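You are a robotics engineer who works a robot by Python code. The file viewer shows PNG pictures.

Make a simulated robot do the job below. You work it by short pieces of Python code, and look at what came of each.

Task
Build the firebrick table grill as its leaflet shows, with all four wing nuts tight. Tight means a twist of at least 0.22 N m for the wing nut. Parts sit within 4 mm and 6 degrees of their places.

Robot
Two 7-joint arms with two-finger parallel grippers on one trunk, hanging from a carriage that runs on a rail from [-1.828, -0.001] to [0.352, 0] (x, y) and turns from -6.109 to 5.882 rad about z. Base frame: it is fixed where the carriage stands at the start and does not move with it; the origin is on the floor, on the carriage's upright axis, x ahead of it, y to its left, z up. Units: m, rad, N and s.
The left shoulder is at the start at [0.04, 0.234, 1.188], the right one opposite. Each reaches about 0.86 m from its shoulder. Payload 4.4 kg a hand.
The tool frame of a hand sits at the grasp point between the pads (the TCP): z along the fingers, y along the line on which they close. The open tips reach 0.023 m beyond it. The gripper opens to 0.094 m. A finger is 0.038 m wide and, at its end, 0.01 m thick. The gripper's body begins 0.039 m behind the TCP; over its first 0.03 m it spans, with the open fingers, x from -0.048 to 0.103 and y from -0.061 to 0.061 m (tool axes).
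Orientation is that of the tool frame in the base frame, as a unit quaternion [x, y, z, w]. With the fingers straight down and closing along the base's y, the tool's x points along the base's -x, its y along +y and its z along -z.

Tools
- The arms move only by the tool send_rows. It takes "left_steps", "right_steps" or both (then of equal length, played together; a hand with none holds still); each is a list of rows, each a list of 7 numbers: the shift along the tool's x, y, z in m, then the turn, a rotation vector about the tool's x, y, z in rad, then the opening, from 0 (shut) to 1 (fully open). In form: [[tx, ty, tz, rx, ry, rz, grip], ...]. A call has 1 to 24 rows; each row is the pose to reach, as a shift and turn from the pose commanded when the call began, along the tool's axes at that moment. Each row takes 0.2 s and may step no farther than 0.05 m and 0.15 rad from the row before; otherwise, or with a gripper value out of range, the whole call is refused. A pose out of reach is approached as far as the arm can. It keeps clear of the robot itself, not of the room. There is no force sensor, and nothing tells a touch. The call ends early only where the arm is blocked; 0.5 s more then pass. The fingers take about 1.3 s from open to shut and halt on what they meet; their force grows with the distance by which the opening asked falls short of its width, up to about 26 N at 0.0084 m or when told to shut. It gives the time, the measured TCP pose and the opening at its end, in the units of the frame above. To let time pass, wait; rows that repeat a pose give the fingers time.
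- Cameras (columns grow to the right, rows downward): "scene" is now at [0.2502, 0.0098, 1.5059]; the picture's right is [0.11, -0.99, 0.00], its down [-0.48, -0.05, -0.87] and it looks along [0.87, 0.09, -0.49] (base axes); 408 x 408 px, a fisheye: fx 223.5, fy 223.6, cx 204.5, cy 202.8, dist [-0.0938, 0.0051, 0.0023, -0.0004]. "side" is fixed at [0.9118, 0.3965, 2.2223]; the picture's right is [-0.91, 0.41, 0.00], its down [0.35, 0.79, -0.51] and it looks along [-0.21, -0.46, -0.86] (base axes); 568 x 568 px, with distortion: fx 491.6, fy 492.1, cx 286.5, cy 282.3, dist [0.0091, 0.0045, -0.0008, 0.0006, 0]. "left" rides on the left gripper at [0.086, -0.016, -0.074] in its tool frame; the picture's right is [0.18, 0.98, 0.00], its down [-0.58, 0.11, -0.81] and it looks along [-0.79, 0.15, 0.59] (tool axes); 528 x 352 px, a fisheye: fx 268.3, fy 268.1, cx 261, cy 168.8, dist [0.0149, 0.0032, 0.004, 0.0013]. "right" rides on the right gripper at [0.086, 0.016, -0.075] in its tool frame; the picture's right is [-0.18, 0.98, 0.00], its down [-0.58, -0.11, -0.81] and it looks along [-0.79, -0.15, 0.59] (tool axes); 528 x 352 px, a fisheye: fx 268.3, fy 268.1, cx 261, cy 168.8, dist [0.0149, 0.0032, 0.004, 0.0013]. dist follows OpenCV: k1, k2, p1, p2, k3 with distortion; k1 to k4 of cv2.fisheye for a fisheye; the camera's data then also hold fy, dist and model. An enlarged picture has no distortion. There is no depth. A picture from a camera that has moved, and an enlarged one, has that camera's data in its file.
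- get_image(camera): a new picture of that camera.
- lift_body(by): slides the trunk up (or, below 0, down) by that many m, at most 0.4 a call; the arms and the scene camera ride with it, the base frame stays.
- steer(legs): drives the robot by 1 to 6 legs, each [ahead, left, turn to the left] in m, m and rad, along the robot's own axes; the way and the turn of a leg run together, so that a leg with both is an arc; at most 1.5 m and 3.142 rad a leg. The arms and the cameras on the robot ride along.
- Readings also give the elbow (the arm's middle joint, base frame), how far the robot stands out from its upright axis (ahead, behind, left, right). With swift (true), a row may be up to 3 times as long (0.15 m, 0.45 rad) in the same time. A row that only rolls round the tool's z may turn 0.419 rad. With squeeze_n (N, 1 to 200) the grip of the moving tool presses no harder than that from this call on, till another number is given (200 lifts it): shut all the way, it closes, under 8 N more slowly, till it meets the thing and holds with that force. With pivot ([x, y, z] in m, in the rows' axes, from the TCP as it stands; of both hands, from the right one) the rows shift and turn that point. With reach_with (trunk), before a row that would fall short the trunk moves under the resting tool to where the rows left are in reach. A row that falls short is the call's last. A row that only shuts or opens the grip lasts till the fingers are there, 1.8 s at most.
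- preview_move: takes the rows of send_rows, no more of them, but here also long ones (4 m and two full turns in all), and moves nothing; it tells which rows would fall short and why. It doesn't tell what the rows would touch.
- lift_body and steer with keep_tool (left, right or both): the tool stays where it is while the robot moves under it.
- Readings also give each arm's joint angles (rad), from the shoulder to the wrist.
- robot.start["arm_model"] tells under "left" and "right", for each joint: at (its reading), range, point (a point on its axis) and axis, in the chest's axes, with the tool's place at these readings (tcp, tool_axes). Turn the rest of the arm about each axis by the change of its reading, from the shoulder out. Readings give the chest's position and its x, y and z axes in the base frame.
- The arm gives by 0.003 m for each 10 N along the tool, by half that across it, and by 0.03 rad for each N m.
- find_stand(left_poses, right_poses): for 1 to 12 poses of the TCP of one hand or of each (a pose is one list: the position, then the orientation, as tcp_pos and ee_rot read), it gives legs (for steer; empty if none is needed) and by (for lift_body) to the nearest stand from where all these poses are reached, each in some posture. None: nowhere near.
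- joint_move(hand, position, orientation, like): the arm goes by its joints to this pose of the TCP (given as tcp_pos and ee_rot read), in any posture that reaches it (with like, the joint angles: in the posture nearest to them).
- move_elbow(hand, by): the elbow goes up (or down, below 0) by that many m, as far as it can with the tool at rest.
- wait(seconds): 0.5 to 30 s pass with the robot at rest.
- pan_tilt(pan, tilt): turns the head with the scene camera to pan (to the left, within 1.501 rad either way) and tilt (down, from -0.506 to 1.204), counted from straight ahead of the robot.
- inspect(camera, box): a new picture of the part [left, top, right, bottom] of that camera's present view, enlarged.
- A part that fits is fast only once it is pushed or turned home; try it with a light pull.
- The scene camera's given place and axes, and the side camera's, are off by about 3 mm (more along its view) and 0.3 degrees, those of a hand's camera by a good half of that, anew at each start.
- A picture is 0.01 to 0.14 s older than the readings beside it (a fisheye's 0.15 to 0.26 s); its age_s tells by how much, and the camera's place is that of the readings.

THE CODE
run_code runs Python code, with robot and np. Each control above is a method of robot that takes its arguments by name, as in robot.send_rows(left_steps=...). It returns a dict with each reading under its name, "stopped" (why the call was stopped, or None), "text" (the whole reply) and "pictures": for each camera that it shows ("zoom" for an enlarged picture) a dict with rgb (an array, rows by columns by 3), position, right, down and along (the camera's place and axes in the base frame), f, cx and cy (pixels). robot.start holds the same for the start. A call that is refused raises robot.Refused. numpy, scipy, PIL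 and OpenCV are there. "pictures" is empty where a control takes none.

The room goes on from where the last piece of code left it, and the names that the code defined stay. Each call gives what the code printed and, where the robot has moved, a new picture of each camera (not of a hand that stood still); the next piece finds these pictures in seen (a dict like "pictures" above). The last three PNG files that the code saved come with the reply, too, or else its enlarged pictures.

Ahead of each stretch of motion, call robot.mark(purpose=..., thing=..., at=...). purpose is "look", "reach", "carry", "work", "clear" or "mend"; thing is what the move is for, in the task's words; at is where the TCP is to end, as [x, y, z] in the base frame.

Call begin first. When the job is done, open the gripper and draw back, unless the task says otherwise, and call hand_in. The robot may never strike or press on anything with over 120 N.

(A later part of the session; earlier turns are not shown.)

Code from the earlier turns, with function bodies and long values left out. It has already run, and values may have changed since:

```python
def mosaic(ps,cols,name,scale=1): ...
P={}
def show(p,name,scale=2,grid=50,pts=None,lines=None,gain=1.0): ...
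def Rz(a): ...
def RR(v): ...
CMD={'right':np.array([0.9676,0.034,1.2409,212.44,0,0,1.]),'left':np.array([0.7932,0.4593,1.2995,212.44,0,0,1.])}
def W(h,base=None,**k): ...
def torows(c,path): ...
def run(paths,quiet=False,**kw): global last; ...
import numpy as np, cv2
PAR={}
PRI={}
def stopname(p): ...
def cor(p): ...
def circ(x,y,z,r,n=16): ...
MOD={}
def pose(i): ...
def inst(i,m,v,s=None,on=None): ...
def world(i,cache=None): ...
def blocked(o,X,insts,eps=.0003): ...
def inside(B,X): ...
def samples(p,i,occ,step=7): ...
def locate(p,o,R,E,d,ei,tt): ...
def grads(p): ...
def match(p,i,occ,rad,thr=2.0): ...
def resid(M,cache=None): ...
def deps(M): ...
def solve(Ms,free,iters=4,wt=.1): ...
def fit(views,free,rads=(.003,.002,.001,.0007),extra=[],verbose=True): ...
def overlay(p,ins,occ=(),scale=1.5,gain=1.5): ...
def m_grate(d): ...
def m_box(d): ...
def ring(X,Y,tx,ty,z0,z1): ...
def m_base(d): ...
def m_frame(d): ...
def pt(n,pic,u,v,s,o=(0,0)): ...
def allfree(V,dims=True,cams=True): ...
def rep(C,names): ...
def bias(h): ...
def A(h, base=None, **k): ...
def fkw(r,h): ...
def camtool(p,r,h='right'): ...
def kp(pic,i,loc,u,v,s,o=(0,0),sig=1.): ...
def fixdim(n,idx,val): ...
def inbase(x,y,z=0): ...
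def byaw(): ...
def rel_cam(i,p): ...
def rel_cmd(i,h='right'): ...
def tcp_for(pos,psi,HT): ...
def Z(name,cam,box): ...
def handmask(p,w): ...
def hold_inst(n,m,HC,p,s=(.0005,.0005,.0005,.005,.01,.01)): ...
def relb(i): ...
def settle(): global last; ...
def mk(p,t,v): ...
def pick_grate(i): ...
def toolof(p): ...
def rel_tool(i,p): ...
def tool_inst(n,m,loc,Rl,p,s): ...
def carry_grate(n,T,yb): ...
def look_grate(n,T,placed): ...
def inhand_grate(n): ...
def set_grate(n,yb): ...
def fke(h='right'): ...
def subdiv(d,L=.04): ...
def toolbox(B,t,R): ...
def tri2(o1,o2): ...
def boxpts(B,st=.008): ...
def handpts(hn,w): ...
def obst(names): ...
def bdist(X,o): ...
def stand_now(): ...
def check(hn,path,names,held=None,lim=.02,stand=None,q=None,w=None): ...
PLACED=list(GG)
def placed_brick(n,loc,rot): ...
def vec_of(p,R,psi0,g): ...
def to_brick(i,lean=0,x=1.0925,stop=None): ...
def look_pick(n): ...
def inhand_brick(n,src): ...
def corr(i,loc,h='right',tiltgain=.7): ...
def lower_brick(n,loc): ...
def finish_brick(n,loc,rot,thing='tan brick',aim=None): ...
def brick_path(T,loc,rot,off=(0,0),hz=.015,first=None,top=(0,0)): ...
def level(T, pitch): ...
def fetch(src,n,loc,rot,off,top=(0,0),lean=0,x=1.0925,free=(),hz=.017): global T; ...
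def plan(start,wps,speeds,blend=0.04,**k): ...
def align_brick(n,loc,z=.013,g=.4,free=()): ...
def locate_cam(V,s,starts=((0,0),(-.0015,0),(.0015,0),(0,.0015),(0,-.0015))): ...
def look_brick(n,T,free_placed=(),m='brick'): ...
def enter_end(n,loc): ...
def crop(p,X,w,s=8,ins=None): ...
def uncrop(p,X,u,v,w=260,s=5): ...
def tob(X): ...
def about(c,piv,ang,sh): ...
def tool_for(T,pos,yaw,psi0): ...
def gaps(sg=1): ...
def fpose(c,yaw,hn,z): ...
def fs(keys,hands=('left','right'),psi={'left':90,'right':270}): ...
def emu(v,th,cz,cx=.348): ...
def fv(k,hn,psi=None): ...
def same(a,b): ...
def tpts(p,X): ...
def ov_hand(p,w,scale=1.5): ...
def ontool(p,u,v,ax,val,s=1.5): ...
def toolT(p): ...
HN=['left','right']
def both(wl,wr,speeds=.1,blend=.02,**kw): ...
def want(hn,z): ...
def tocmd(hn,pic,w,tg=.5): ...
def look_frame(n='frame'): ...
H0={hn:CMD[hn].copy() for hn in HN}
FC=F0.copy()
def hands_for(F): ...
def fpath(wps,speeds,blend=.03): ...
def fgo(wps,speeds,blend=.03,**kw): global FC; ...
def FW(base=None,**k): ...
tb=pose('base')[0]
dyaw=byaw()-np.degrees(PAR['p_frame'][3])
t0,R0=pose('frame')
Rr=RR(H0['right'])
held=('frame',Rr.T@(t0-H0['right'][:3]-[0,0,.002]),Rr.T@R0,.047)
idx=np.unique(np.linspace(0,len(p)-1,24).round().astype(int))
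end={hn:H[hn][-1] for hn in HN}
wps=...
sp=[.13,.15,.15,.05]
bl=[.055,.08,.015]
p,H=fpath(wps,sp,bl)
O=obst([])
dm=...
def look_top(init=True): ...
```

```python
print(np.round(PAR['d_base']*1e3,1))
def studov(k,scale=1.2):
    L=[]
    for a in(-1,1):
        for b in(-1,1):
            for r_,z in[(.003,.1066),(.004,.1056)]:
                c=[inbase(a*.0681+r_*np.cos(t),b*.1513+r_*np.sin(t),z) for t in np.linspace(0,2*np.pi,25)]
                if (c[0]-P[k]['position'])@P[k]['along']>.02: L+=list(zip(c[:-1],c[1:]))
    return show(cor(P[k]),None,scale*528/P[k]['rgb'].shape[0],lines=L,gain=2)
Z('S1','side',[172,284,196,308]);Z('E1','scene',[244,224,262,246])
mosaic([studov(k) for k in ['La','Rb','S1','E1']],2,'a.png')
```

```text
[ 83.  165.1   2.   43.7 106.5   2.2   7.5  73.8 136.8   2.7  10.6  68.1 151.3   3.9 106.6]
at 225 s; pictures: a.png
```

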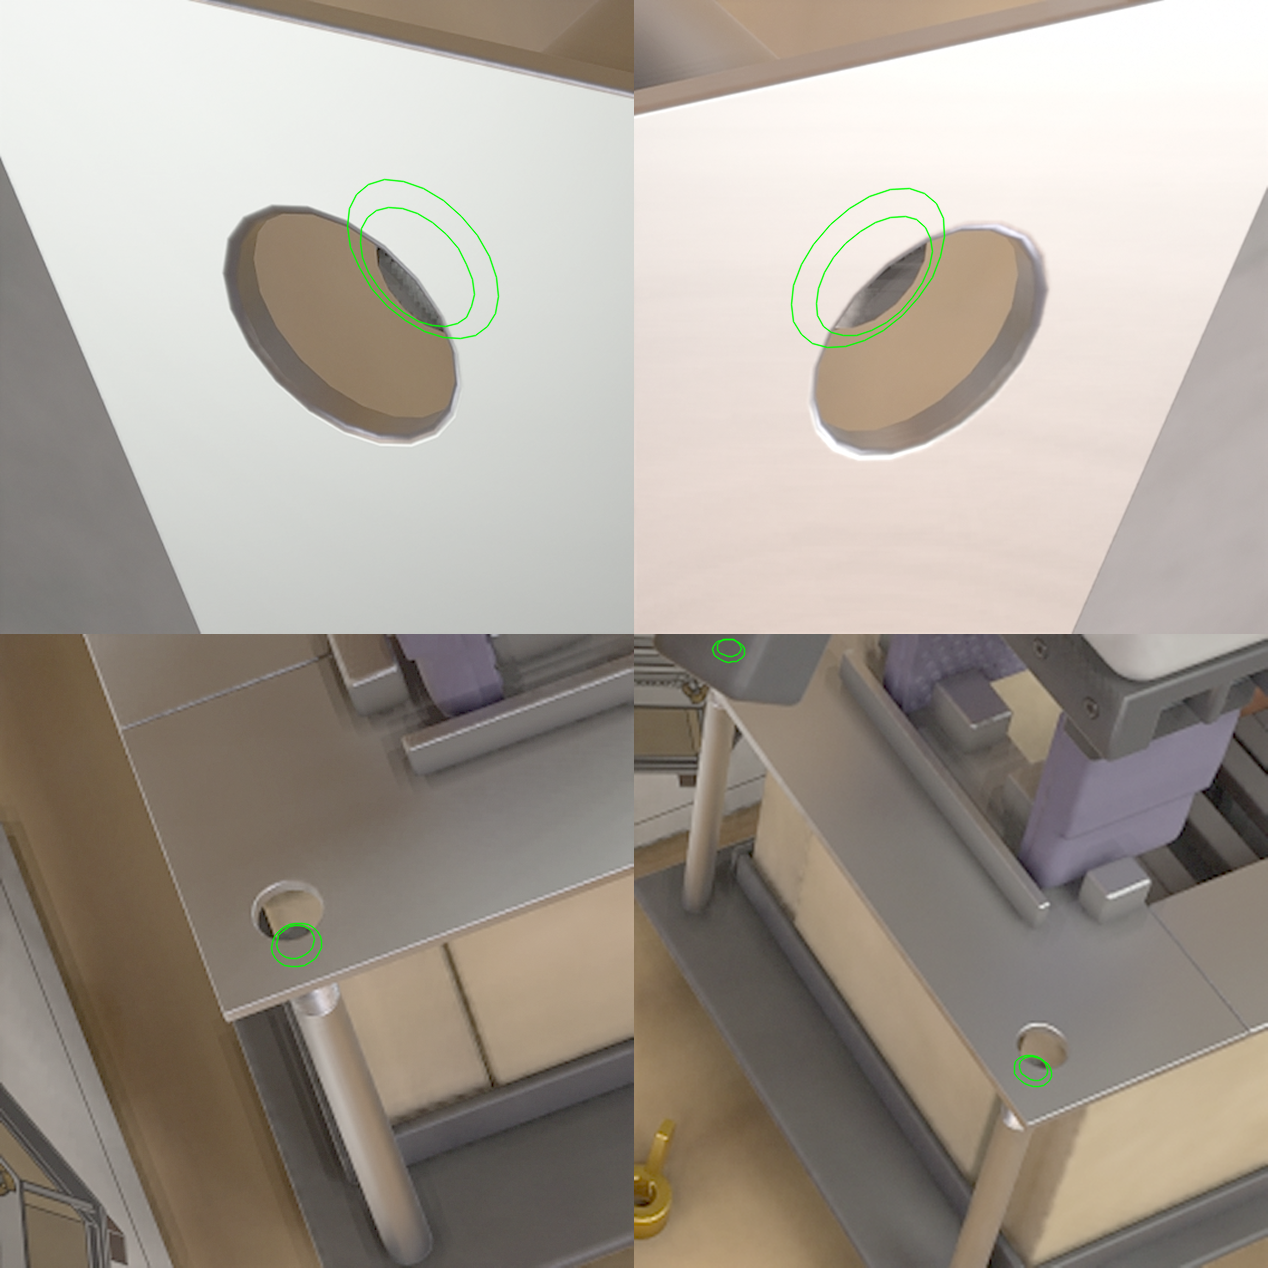

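```python
fgo([FW(dz=-.011,dy=-.0004,dpsi=-.1)],.02);settle();print(fke('left'),fke('right'))
look_top()
```

```text
t=225.6 n=3 left cmd [ 0.8358 -0.38    1.0365 89.0097  0.0764  0.1057  0.    ] err mm [-1.6  0.4 -2.1] deg [0.01 0.14 0.18] w 0.0474 q [1.63, -0.264, -1.55, 0.702, 1.604, -1.62, -0.192] el [0.7473, -0.0644, 1.182] chest 1.1594
t=225.6 n=3 right cmd [  0.8311  -0.602    1.0366 268.834    0.0096  -0.1027   0.    ] err mm [ 0.6  0.8 -2.4] deg [-0.01 -0.06  0.36] w 0.0474 q [1.665, 0.572, -1.66, 0.871, 1.655, -1.588, -1.686] el [0.5133, -0.5274, 1.1855] chest 1.1594
[-1.8  1.3 -1.6] [ 0.   2.3 -1.5]
Te:base 218/312 0.8; Te:G1 41/50 0.5; Te:G2 36/50 0.4; Te:G3 24/47 0.5; Te:G4 1/14 1.8; Te:B5 7/19 0.3; Te:B7 5/11 0.5; Te:B6 12/14 1.6; Te:B8 4/16 0.3; Te:B4 9/11 0.3; Te:B3 11/14 0.5; Te:B2 13/15 0.9; Te:B1 2/4 0.6; Te2:base 334/431 0.9; Te2:G1 27/34 0.6; Te2:G2 82/110 0.2; Te2:G3 51/115 0.6; Te2:G4 6/33 1.0; Te2:B5 7/18 1.3; Te2:B7 10/11 1.3; Te2:B6 5/5 1.9; Te2:B8 13/32 0.7; Te2:B3 23/26 1.4; Te2:B1 8/10 0.4;
Rw:FR 376/455 0.8; Rw:base 165/246 0.8; Rw:G2 91/114 0.5; Rw:G3 112/146 0.6; Rw:G4 78/95 0.7; Rw:B5 7/12 1.1; Rf:FR 351/420 0.7; Rf:base 138/193 1.0; Rf:G2 68/87 0.4; Rf:G3 82/111 0.7; Rf:G4 50/71 0.6; Rf:B5 4/8 0.6; Lw:FR 410/447 0.5; Lw:base 177/246 1.3; Lw:G1 64/95 0.9; Lw:G2 114/134 0.4; Lw:G3 103/134 0.3; Lw:B5 9/15 0.5; Lw:B6 6/7 1.3; Lf:FR 393/427 0.6; Lf:base 135/185 1.3; Lf:G1 43/75 0.6; Lf:G2 88/108 0.4; Lf:G3 82/112 0.5; Lf:B5 8/13 0.7; Lf:B6 5/6 0.9; Ts:FR 580/847 0.6; Ts:base 250/469 0.8; Ts:G1 40/193 1.3; Ts:G2 28/188 1.1; Ts:G3 29/183 1.1; Ts:G4 23/57 0.9; Ts:B5 6/6 1.4; Ts:B7 11/50 1.1; Ts:B6 14/14 0.4; Ts:B8 5/15 0.3; Ts:B4 10/25 1.1; Ts:B3 3/29 0.9; Ts:B2 46/55 1.1; Ts:B1 8/14 0.7; Te:FR 305/481 0.7; Te:base 220/313 0.9; Te:G1 41/50 0.5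; Te:G2 36/50 0.3; Te:G3 24/47 0.5; Te:G4 1/14 1.7; Te:B5 7/19 0.3; Te:B7 5/11 0.6; Te:B6 11/14 1.5; Te:B8 4/16 0.3; Te:B4 9/11 0.3; Te:B3 11/14 0.5; Te:B2 13/16 1.0; Te:B1 2/4 0.5; Te2:FR 259/369 0.6; Te2:base 321/431 0.9; Te2:G1 27/34 0.7; Te2:G2 81/110 0.2; Te2:G3 51/115 0.5; Te2:G4 6/33 1.0; Te2:B5 7/18 1.3; Te2:B7 10/11 1.4; Te2:B6 5/5 1.9; Te2:B8 10/32 0.8; Te2:B3 23/26 1.5; Te2:B1 8/10 0.5;
FR [ -0.6   0.  103.6] [ 0.05 -0.02  0.01]
st_right_0.8143_-0.6873_1.1102 [-0.1 -1.3  1.3 -1.1 -0.2 -1.5] +- [0.3 0.3 0.1 1.  1.2 1.1]
st_left_0.8197_-0.2929_1.1085 [ 0.8  2.6 -1.8  0.7  2.2  0. ] +- [0.3 0.2 0.1 0.8 1.2 1.1]
st_scene_0.5648_-0.0993_1.4525 [ 0.2 -0.  -0.3 -0.4  0.3  1.5] +- [0.4 0.5 0.4 0.7 0.7 0.8]
at 226 s; pictures: scene, right, left, side, a.png, b.png
```

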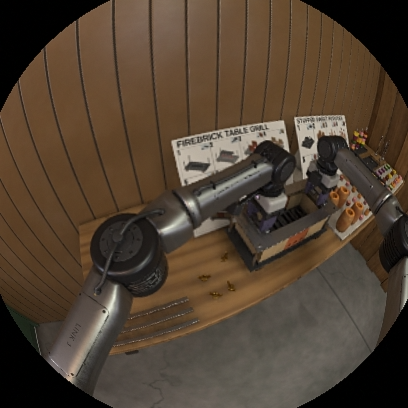

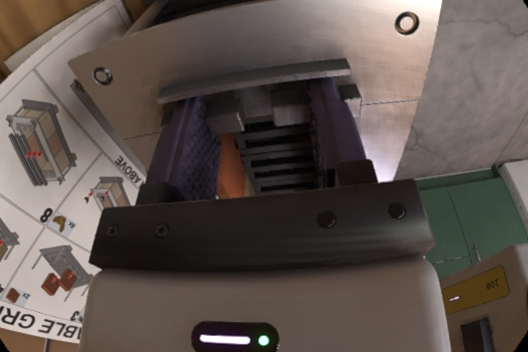

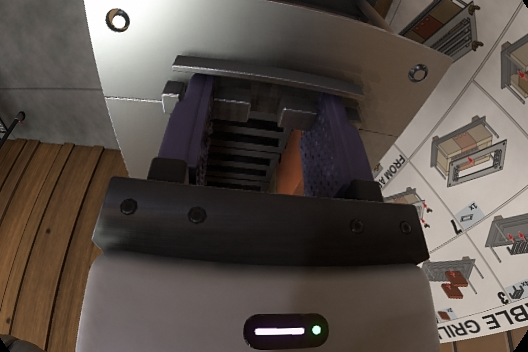

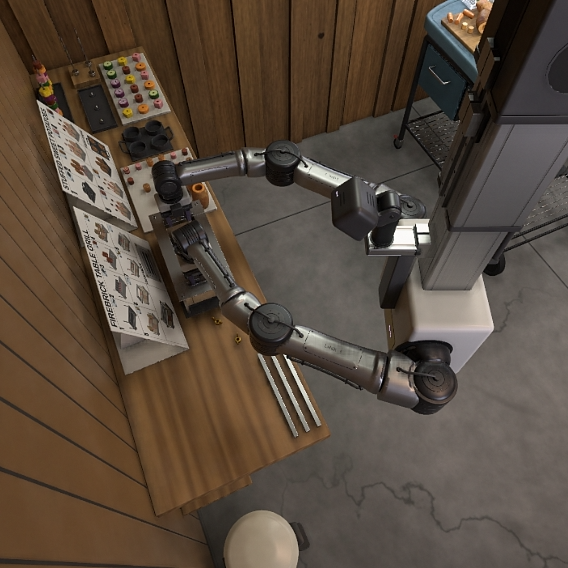

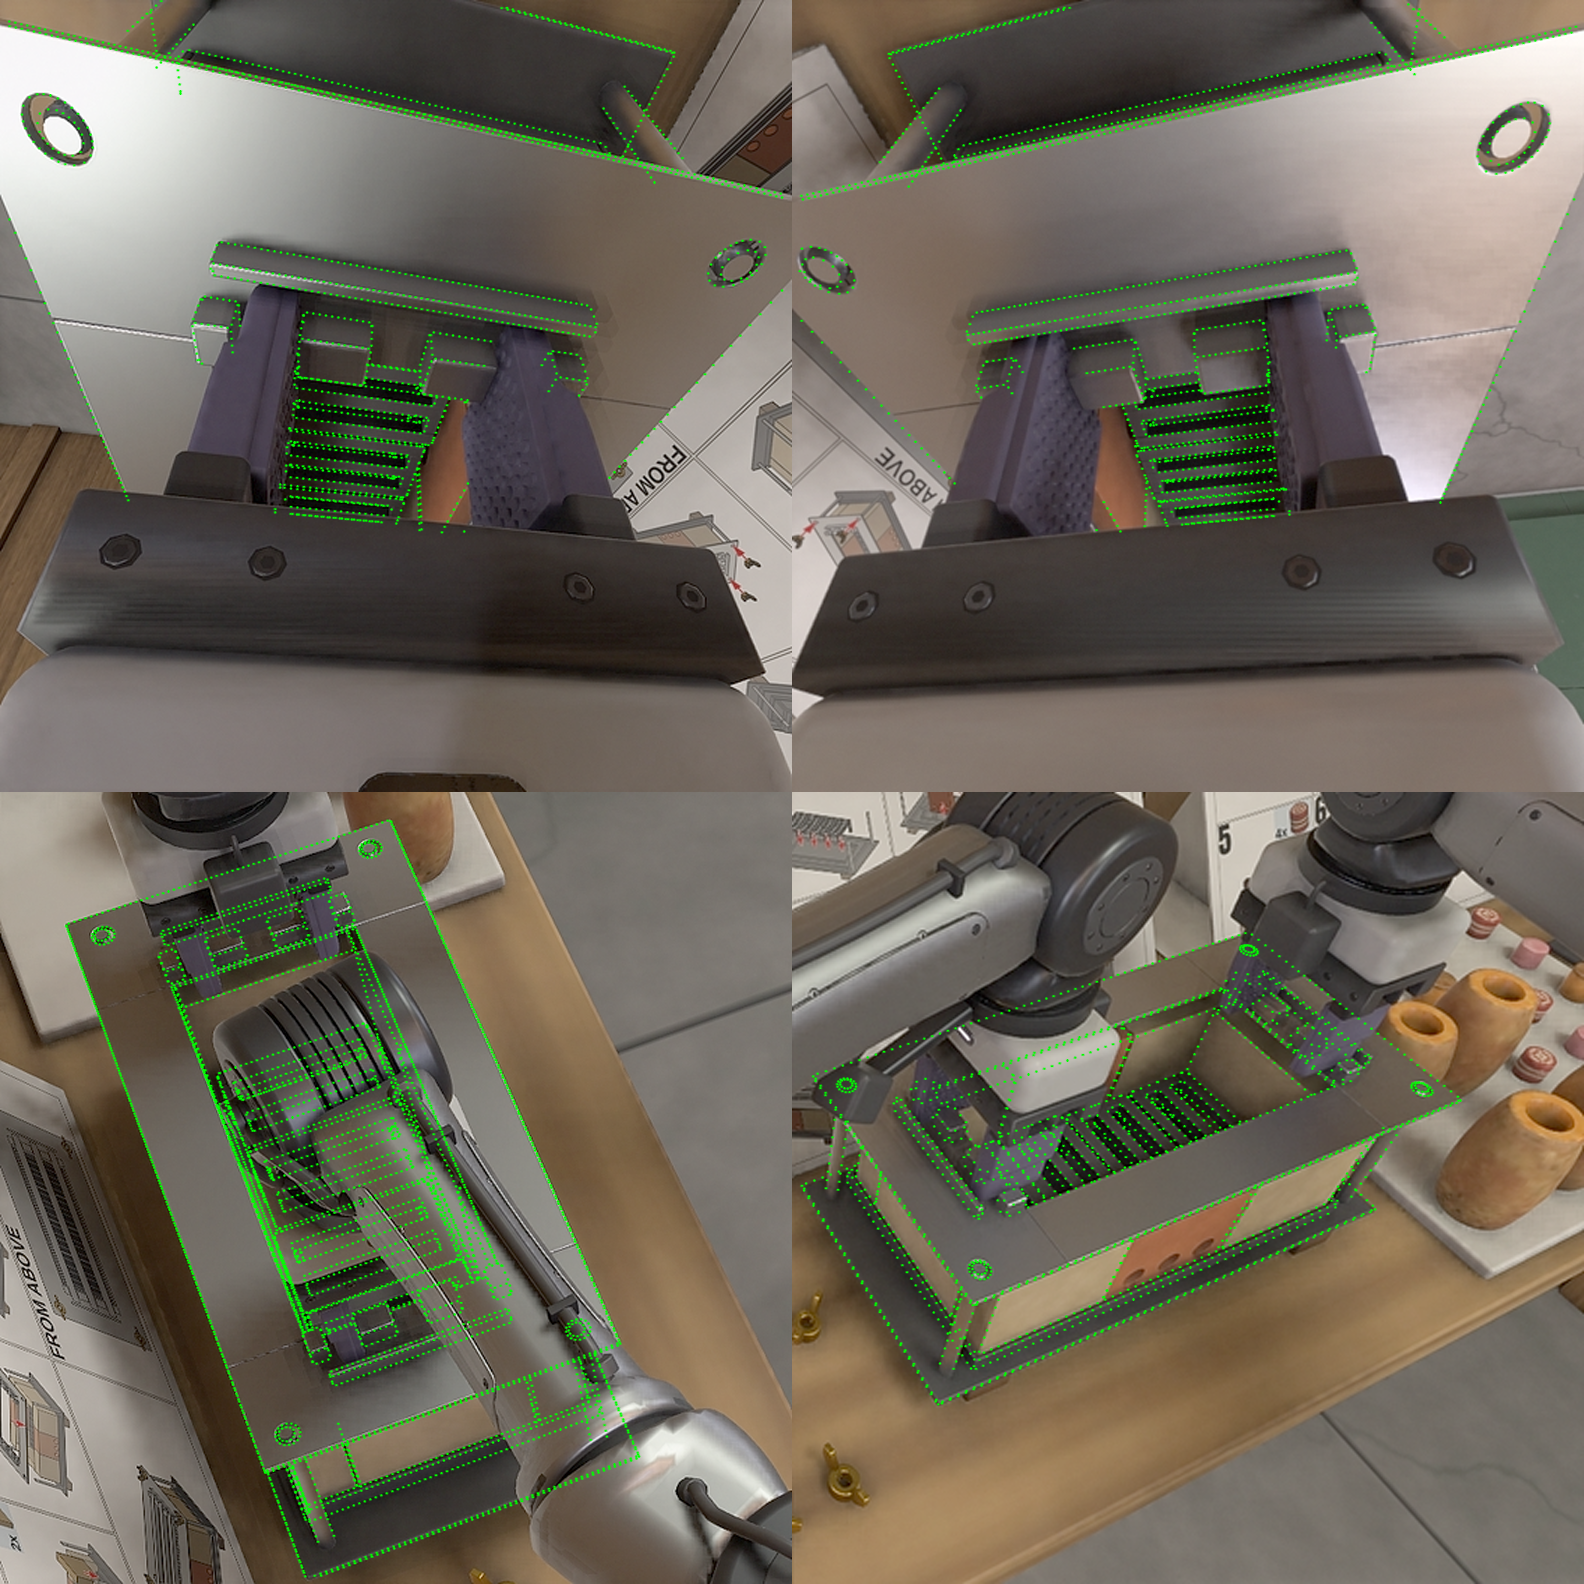

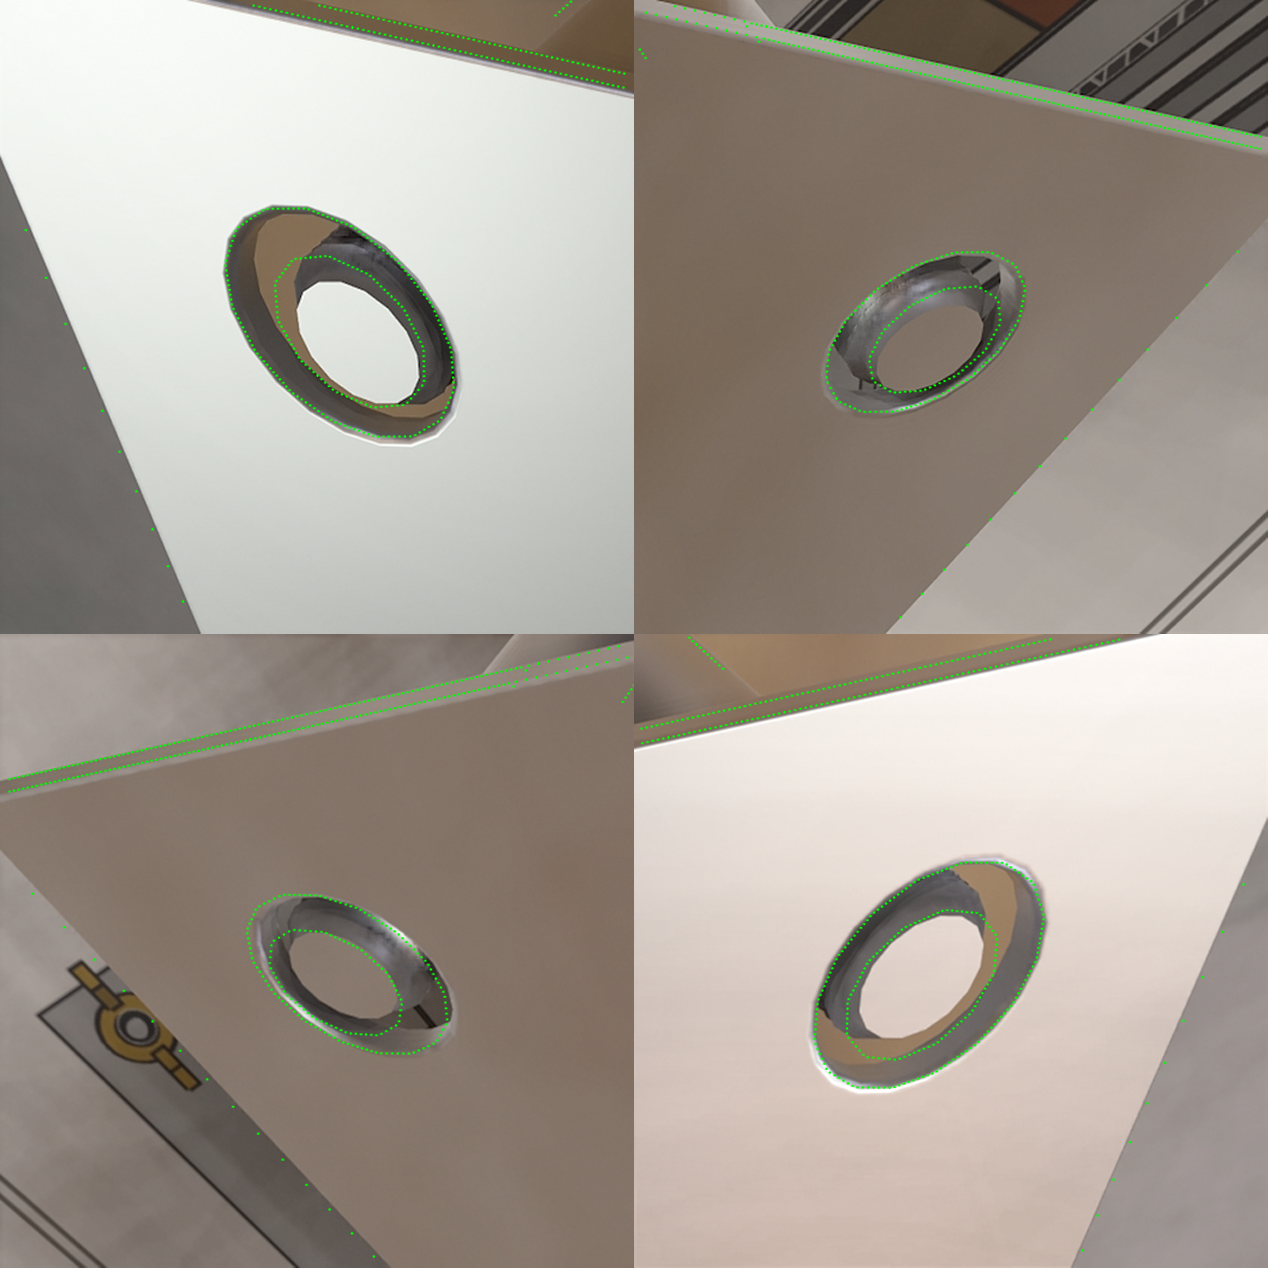

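```python
fgo([FW(dz=-.0188,dx=.0003)],.03);print(fke('left'),fke('right'))
mk('clear','top frame',W('right',dz=.05))
run({'left':np.array([W('left',g=.548)]),'right':np.array([W('right',g=.548)])})
settle();print(fke('left'),fke('right'))
FC[2]+=.002
look_top()
```

```text
t=227.1 n=4 left cmd [ 0.8361 -0.38    1.0177 89.0097  0.0764  0.1057  0.    ] err mm [-0.6 -1.2  2.2] deg [ 0.17 -0.03  0.18] w 0.0474 q [1.606, -0.265, -1.555, 0.698, 1.59, -1.604, -0.195] el [0.7463, -0.0644, 1.1734] chest 1.1597
t=227.1 n=4 right cmd [  0.8314  -0.602    1.0178 268.834    0.0096  -0.1027   0.    ] err mm [0.1 0.3 3.6] deg [-0.01  0.1   0.19] w 0.0474 q [1.639, 0.574, -1.656, 0.871, 1.646, -1.569, -1.686] el [0.514, -0.5271, 1.18] chest 1.1597
[-0.7  1.1  3.1] [-0.4  1.2  1.9]
t=228.1 n=1 left cmd [ 0.8361 -0.38    1.0177 89.0097  0.0764  0.1057  0.548 ] err mm [-1.4 -2.3  2.9] deg [ 0.   -0.19  0.18] w 0.0513 q [1.604, -0.267, -1.555, 0.698, 1.587, -1.6, -0.192] el [0.7477, -0.0664, 1.1715] chest 1.1606
t=228.1 n=1 right cmd [  0.8314  -0.602    1.0178 268.834    0.0096  -0.1027   0.548 ] err mm [1.2 0.6 2. ] deg [0.07 0.18 0.19] w 0.0519 q [1.637, 0.571, -1.655, 0.866, 1.644, -1.571, -1.688] el [0.5127, -0.528, 1.1771] chest 1.1606
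[-0.6 -1.5  3.3] [ 0.8 -0.2  2.6]
Te:base 209/312 0.8; Te:G1 49/58 0.5; Te:G2 39/58 0.2; Te:G3 26/56 0.5; Te:G4 7/31 0.2; Te:B5 4/17 0.3; Te:B7 13/17 0.9; Te:B6 8/11 1.6; Te:B8 1/12 0.6; Te:B4 13/14 1.1; Te:B3 15/16 0.9; Te:B2 5/8 1.1; Te2:base 321/430 1.0; Te2:G1 29/35 0.4; Te2:G2 93/121 0.3; Te2:G3 58/132 0.5; Te2:G4 15/68 0.9; Te2:B5 6/18 1.7; Te2:B7 17/17 1.1; Te2:B6 5/5 1.5; Te2:B8 4/27 1.4; Te2:B3 31/34 1.0; Te2:B1 2/4 0.5;
Rw:FR 225/456 1.0; Rw:base 111/142 0.8; Rw:G1 8/31 0.5; Rw:G2 37/174 1.5; Rw:G3 88/158 0.7; Rw:G4 11/27 0.7; Rw:B5 1/7 0.8; Rw:B6 11/12 1.9; Rf:FR 180/425 0.9; Rf:base 79/128 0.9; Rf:G1 6/22 0.7; Rf:G2 71/139 1.1; Rf:G3 97/120 0.8; Rf:G4 8/19 0.2; Rf:B5 1/4 0.7; Rf:B6 7/9 2.0; Rf:B3 1/2 2.3; Lw:FR 399/447 0.4; Lw:base 87/140 0.6; Lw:G1 14/48 1.1; Lw:G2 89/144 1.0; Lw:G3 65/170 1.1; Lw:G4 19/30 1.1; Lw:B5 12/17 0.3; Lw:B6 3/5 2.2; Lw:B8 3/9 0.5; Lw:B4 1/2 0.1; Lf:FR 373/433 0.5; Lf:base 40/105 0.5; Lf:G1 9/39 1.3; Lf:G2 86/115 0.9; Lf:G3 68/144 1.3; Lf:G4 13/25 0.6; Lf:B5 10/15 0.6; Lf:B6 3/4 0.7; Lf:B8 5/8 1.8; Ts:FR 466/839 0.7; Ts:base 224/476 0.9; Ts:G1 41/193 1.3; Ts:G2 30/188 0.8; Ts:G3 28/189 1.1; Ts:G4 31/86 1.0; Ts:B5 21/25 0.7; Ts:B7 13/49 0.8; Ts:B6 13/18 0.1; Ts:B8 14/25 0.4; Ts:B4 9/22 1.5; Ts:B3 7/29 1.4; Ts:B2 25/31 0.9; Ts:B1 5/8 0.8; Te:FR 246/466 1.0; Te:base 211/318 0.7; Te:G1 49/58 0.5; Te:G2 39/58 0.2; Te:G3 25/56 0.4; Te:G4 7/31 0.1; Te:B5 4/17 0.2; Te:B7 12/18 0.8; Te:B6 8/11 1.8; Te:B8 1/12 0.7; Te:B4 9/11 0.6; Te:B3 16/18 0.8; Te:B2 4/5 0.9; Te:B1 1/2 0.7; Te2:FR 218/391 0.6; Te2:base 318/434 1.0; Te2:G1 29/35 0.3; Te2:G2 88/121 0.3; Te2:G3 56/132 0.6; Te2:G4 17/67 0.9; Te2:B5 6/18 2.0; Te2:B7 16/17 1.0; Te2:B6 5/5 1.3; Te2:B8 4/27 1.1; Te2:B3 28/34 0.9; Te2:B1 2/6 0.5;
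FR [ 0.5 -0.4 87.4] [0.42 0.37 0.28]
st_right_0.8152_-0.6870_1.0955 [-1.5 -1.2  0.6  0.9  2.6 -3.3] +- [0.3 0.3 0.1 1.1 1.3 1.2]
st_left_0.8219_-0.2967_1.0942 [-0.2 -0.5 -2.6 -0.8 -0.3 -0.7] +- [0.3 0.2 0.1 1.  1.2 1.3]
st_scene_0.5654_-0.1000_1.4527 [ 0.   0.  -0.2 -0.6  1.1  1.6] +- [0.4 0.5 0.4 0.8 0.7 0.8]
at 229 s; pictures: scene, right, left, side, a.png, b.png
```

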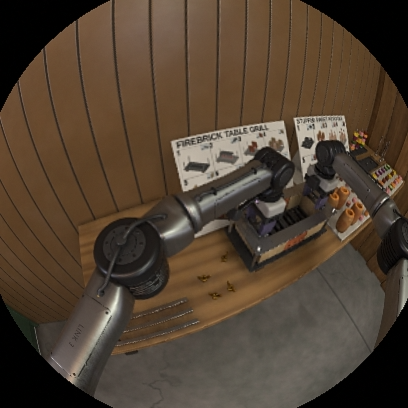

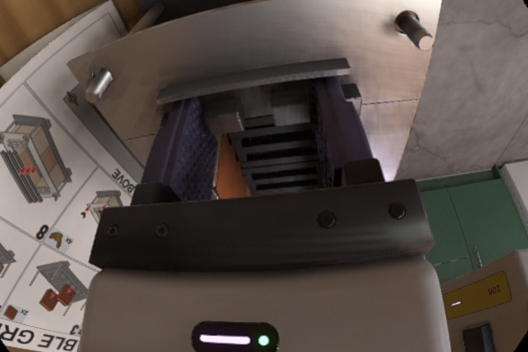

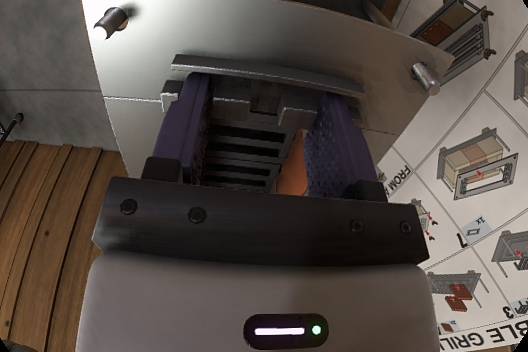

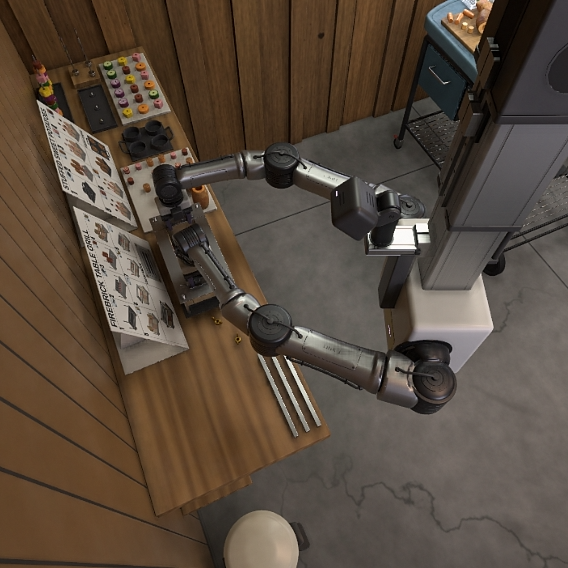

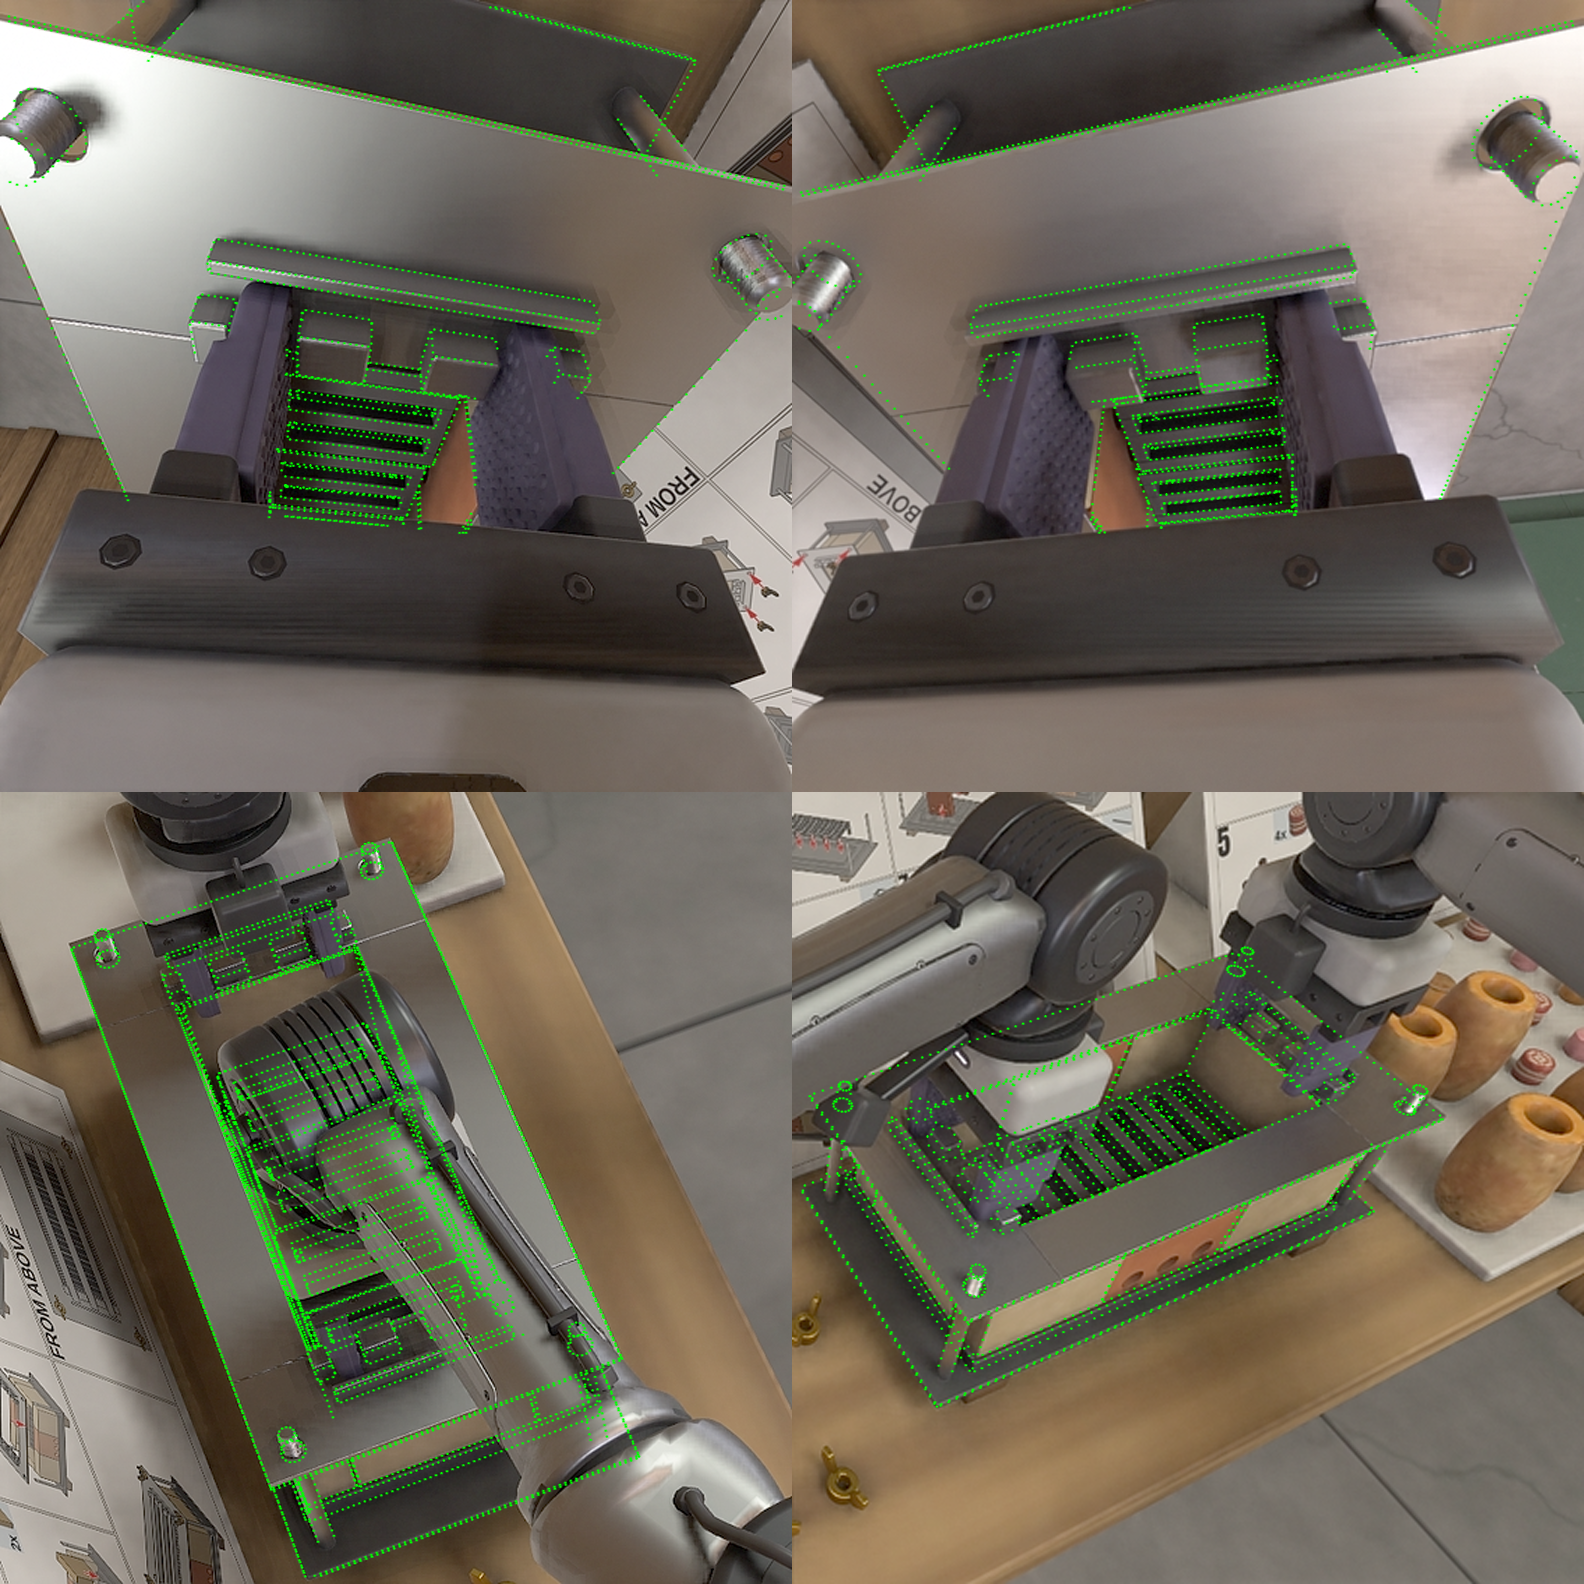

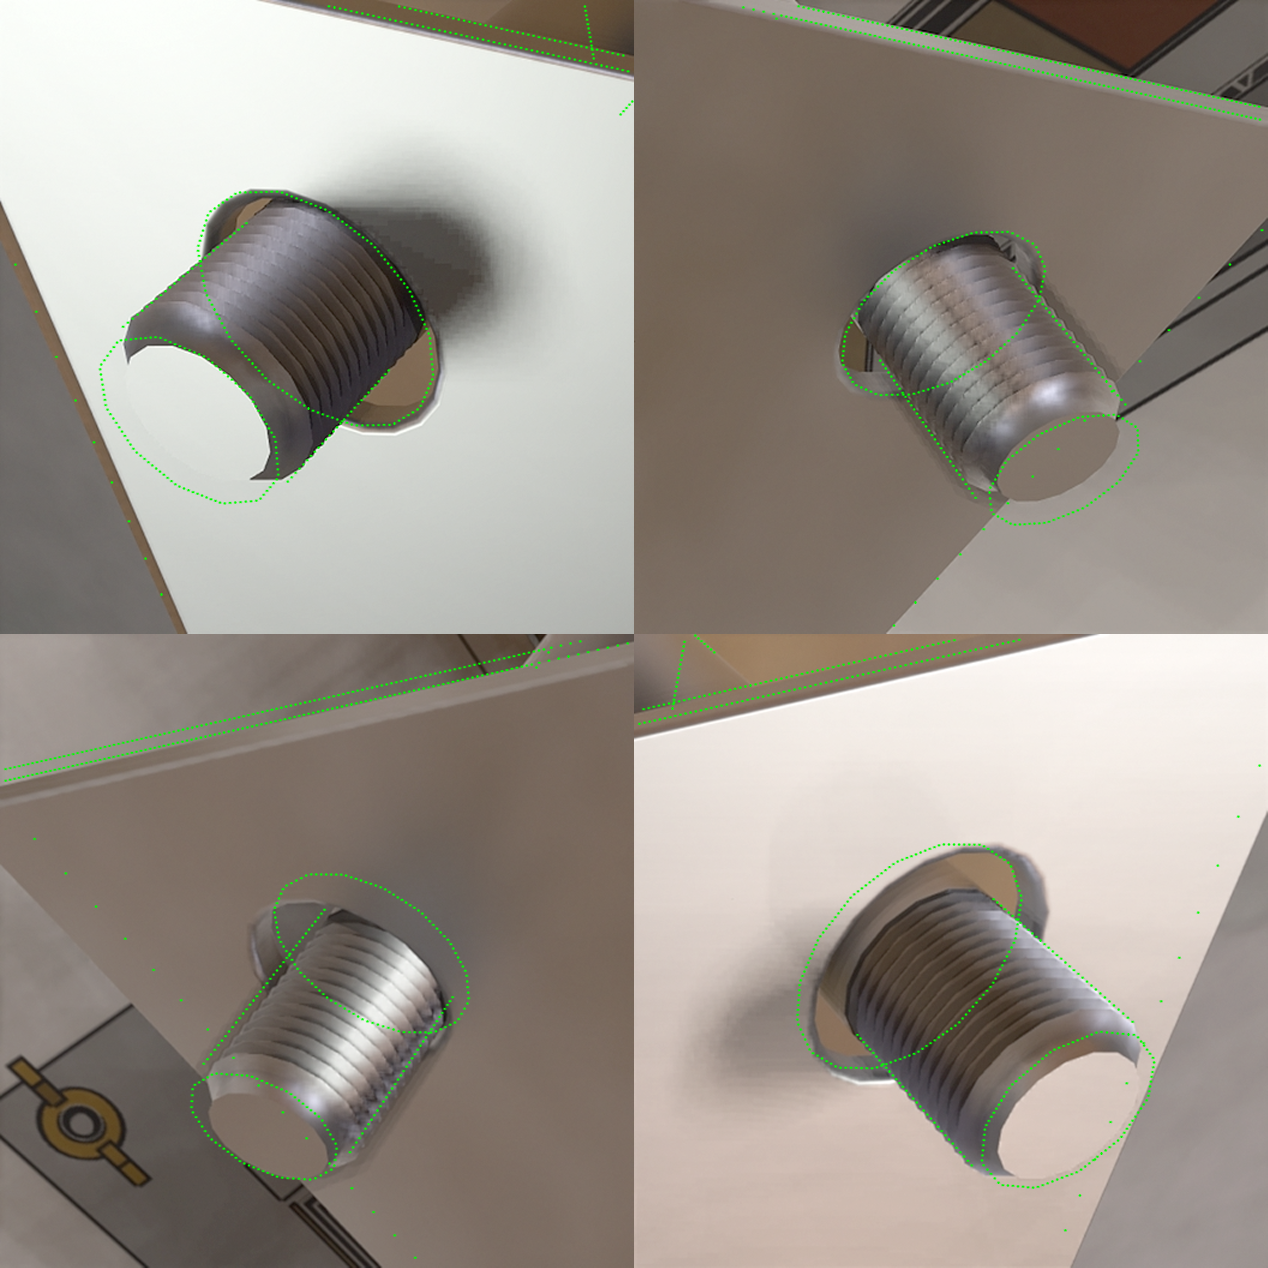

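```python
Z('N1','scene',[192,245,246,305]);Z('N2','scene',[212,246,236,270]);Z('N3','scene',[196,266,238,303])
print([ (k,np.round(P[k]['position'],3)) for k in ['B1d','B1c','B1a','sd5','sd6','sd7','sd8','h1a','h1b','h1c','h1d']])
mosaic([show(P[k],None,792/P[k]['rgb'].shape[0],gain=1.6) for k in ['N1','N3','B1a','B1c']],2,'a.png')
mosaic([show(P[k],None,520/P[k]['rgb'].shape[0],gain=1.6) for k in ['sd3','sd5','sd6','sd7','sd8','h1a','h1b','h1c','h1d']],3,'b.png')
```

```text
[('B1d', array([ 0.743, -0.35 ,  1.065])), ('B1c', array([ 0.743, -0.35 ,  1.065])), ('B1a', array([ 0.743, -0.35 ,  1.065])), ('sd5', array([0.912, 0.396, 2.222])), ('sd6', array([0.912, 0.396, 2.222])), ('sd7', array([0.912, 0.396, 2.222])), ('sd8', array([0.912, 0.396, 2.222])), ('h1a', array([ 0.805, -0.217,  1.093])), ('h1b', array([ 0.805, -0.217,  1.093])), ('h1c', array([ 0.805, -0.217,  1.093])), ('h1d', array([ 0.805, -0.217,  1.093]))]
at 229 s; pictures: a.png, b.png
```

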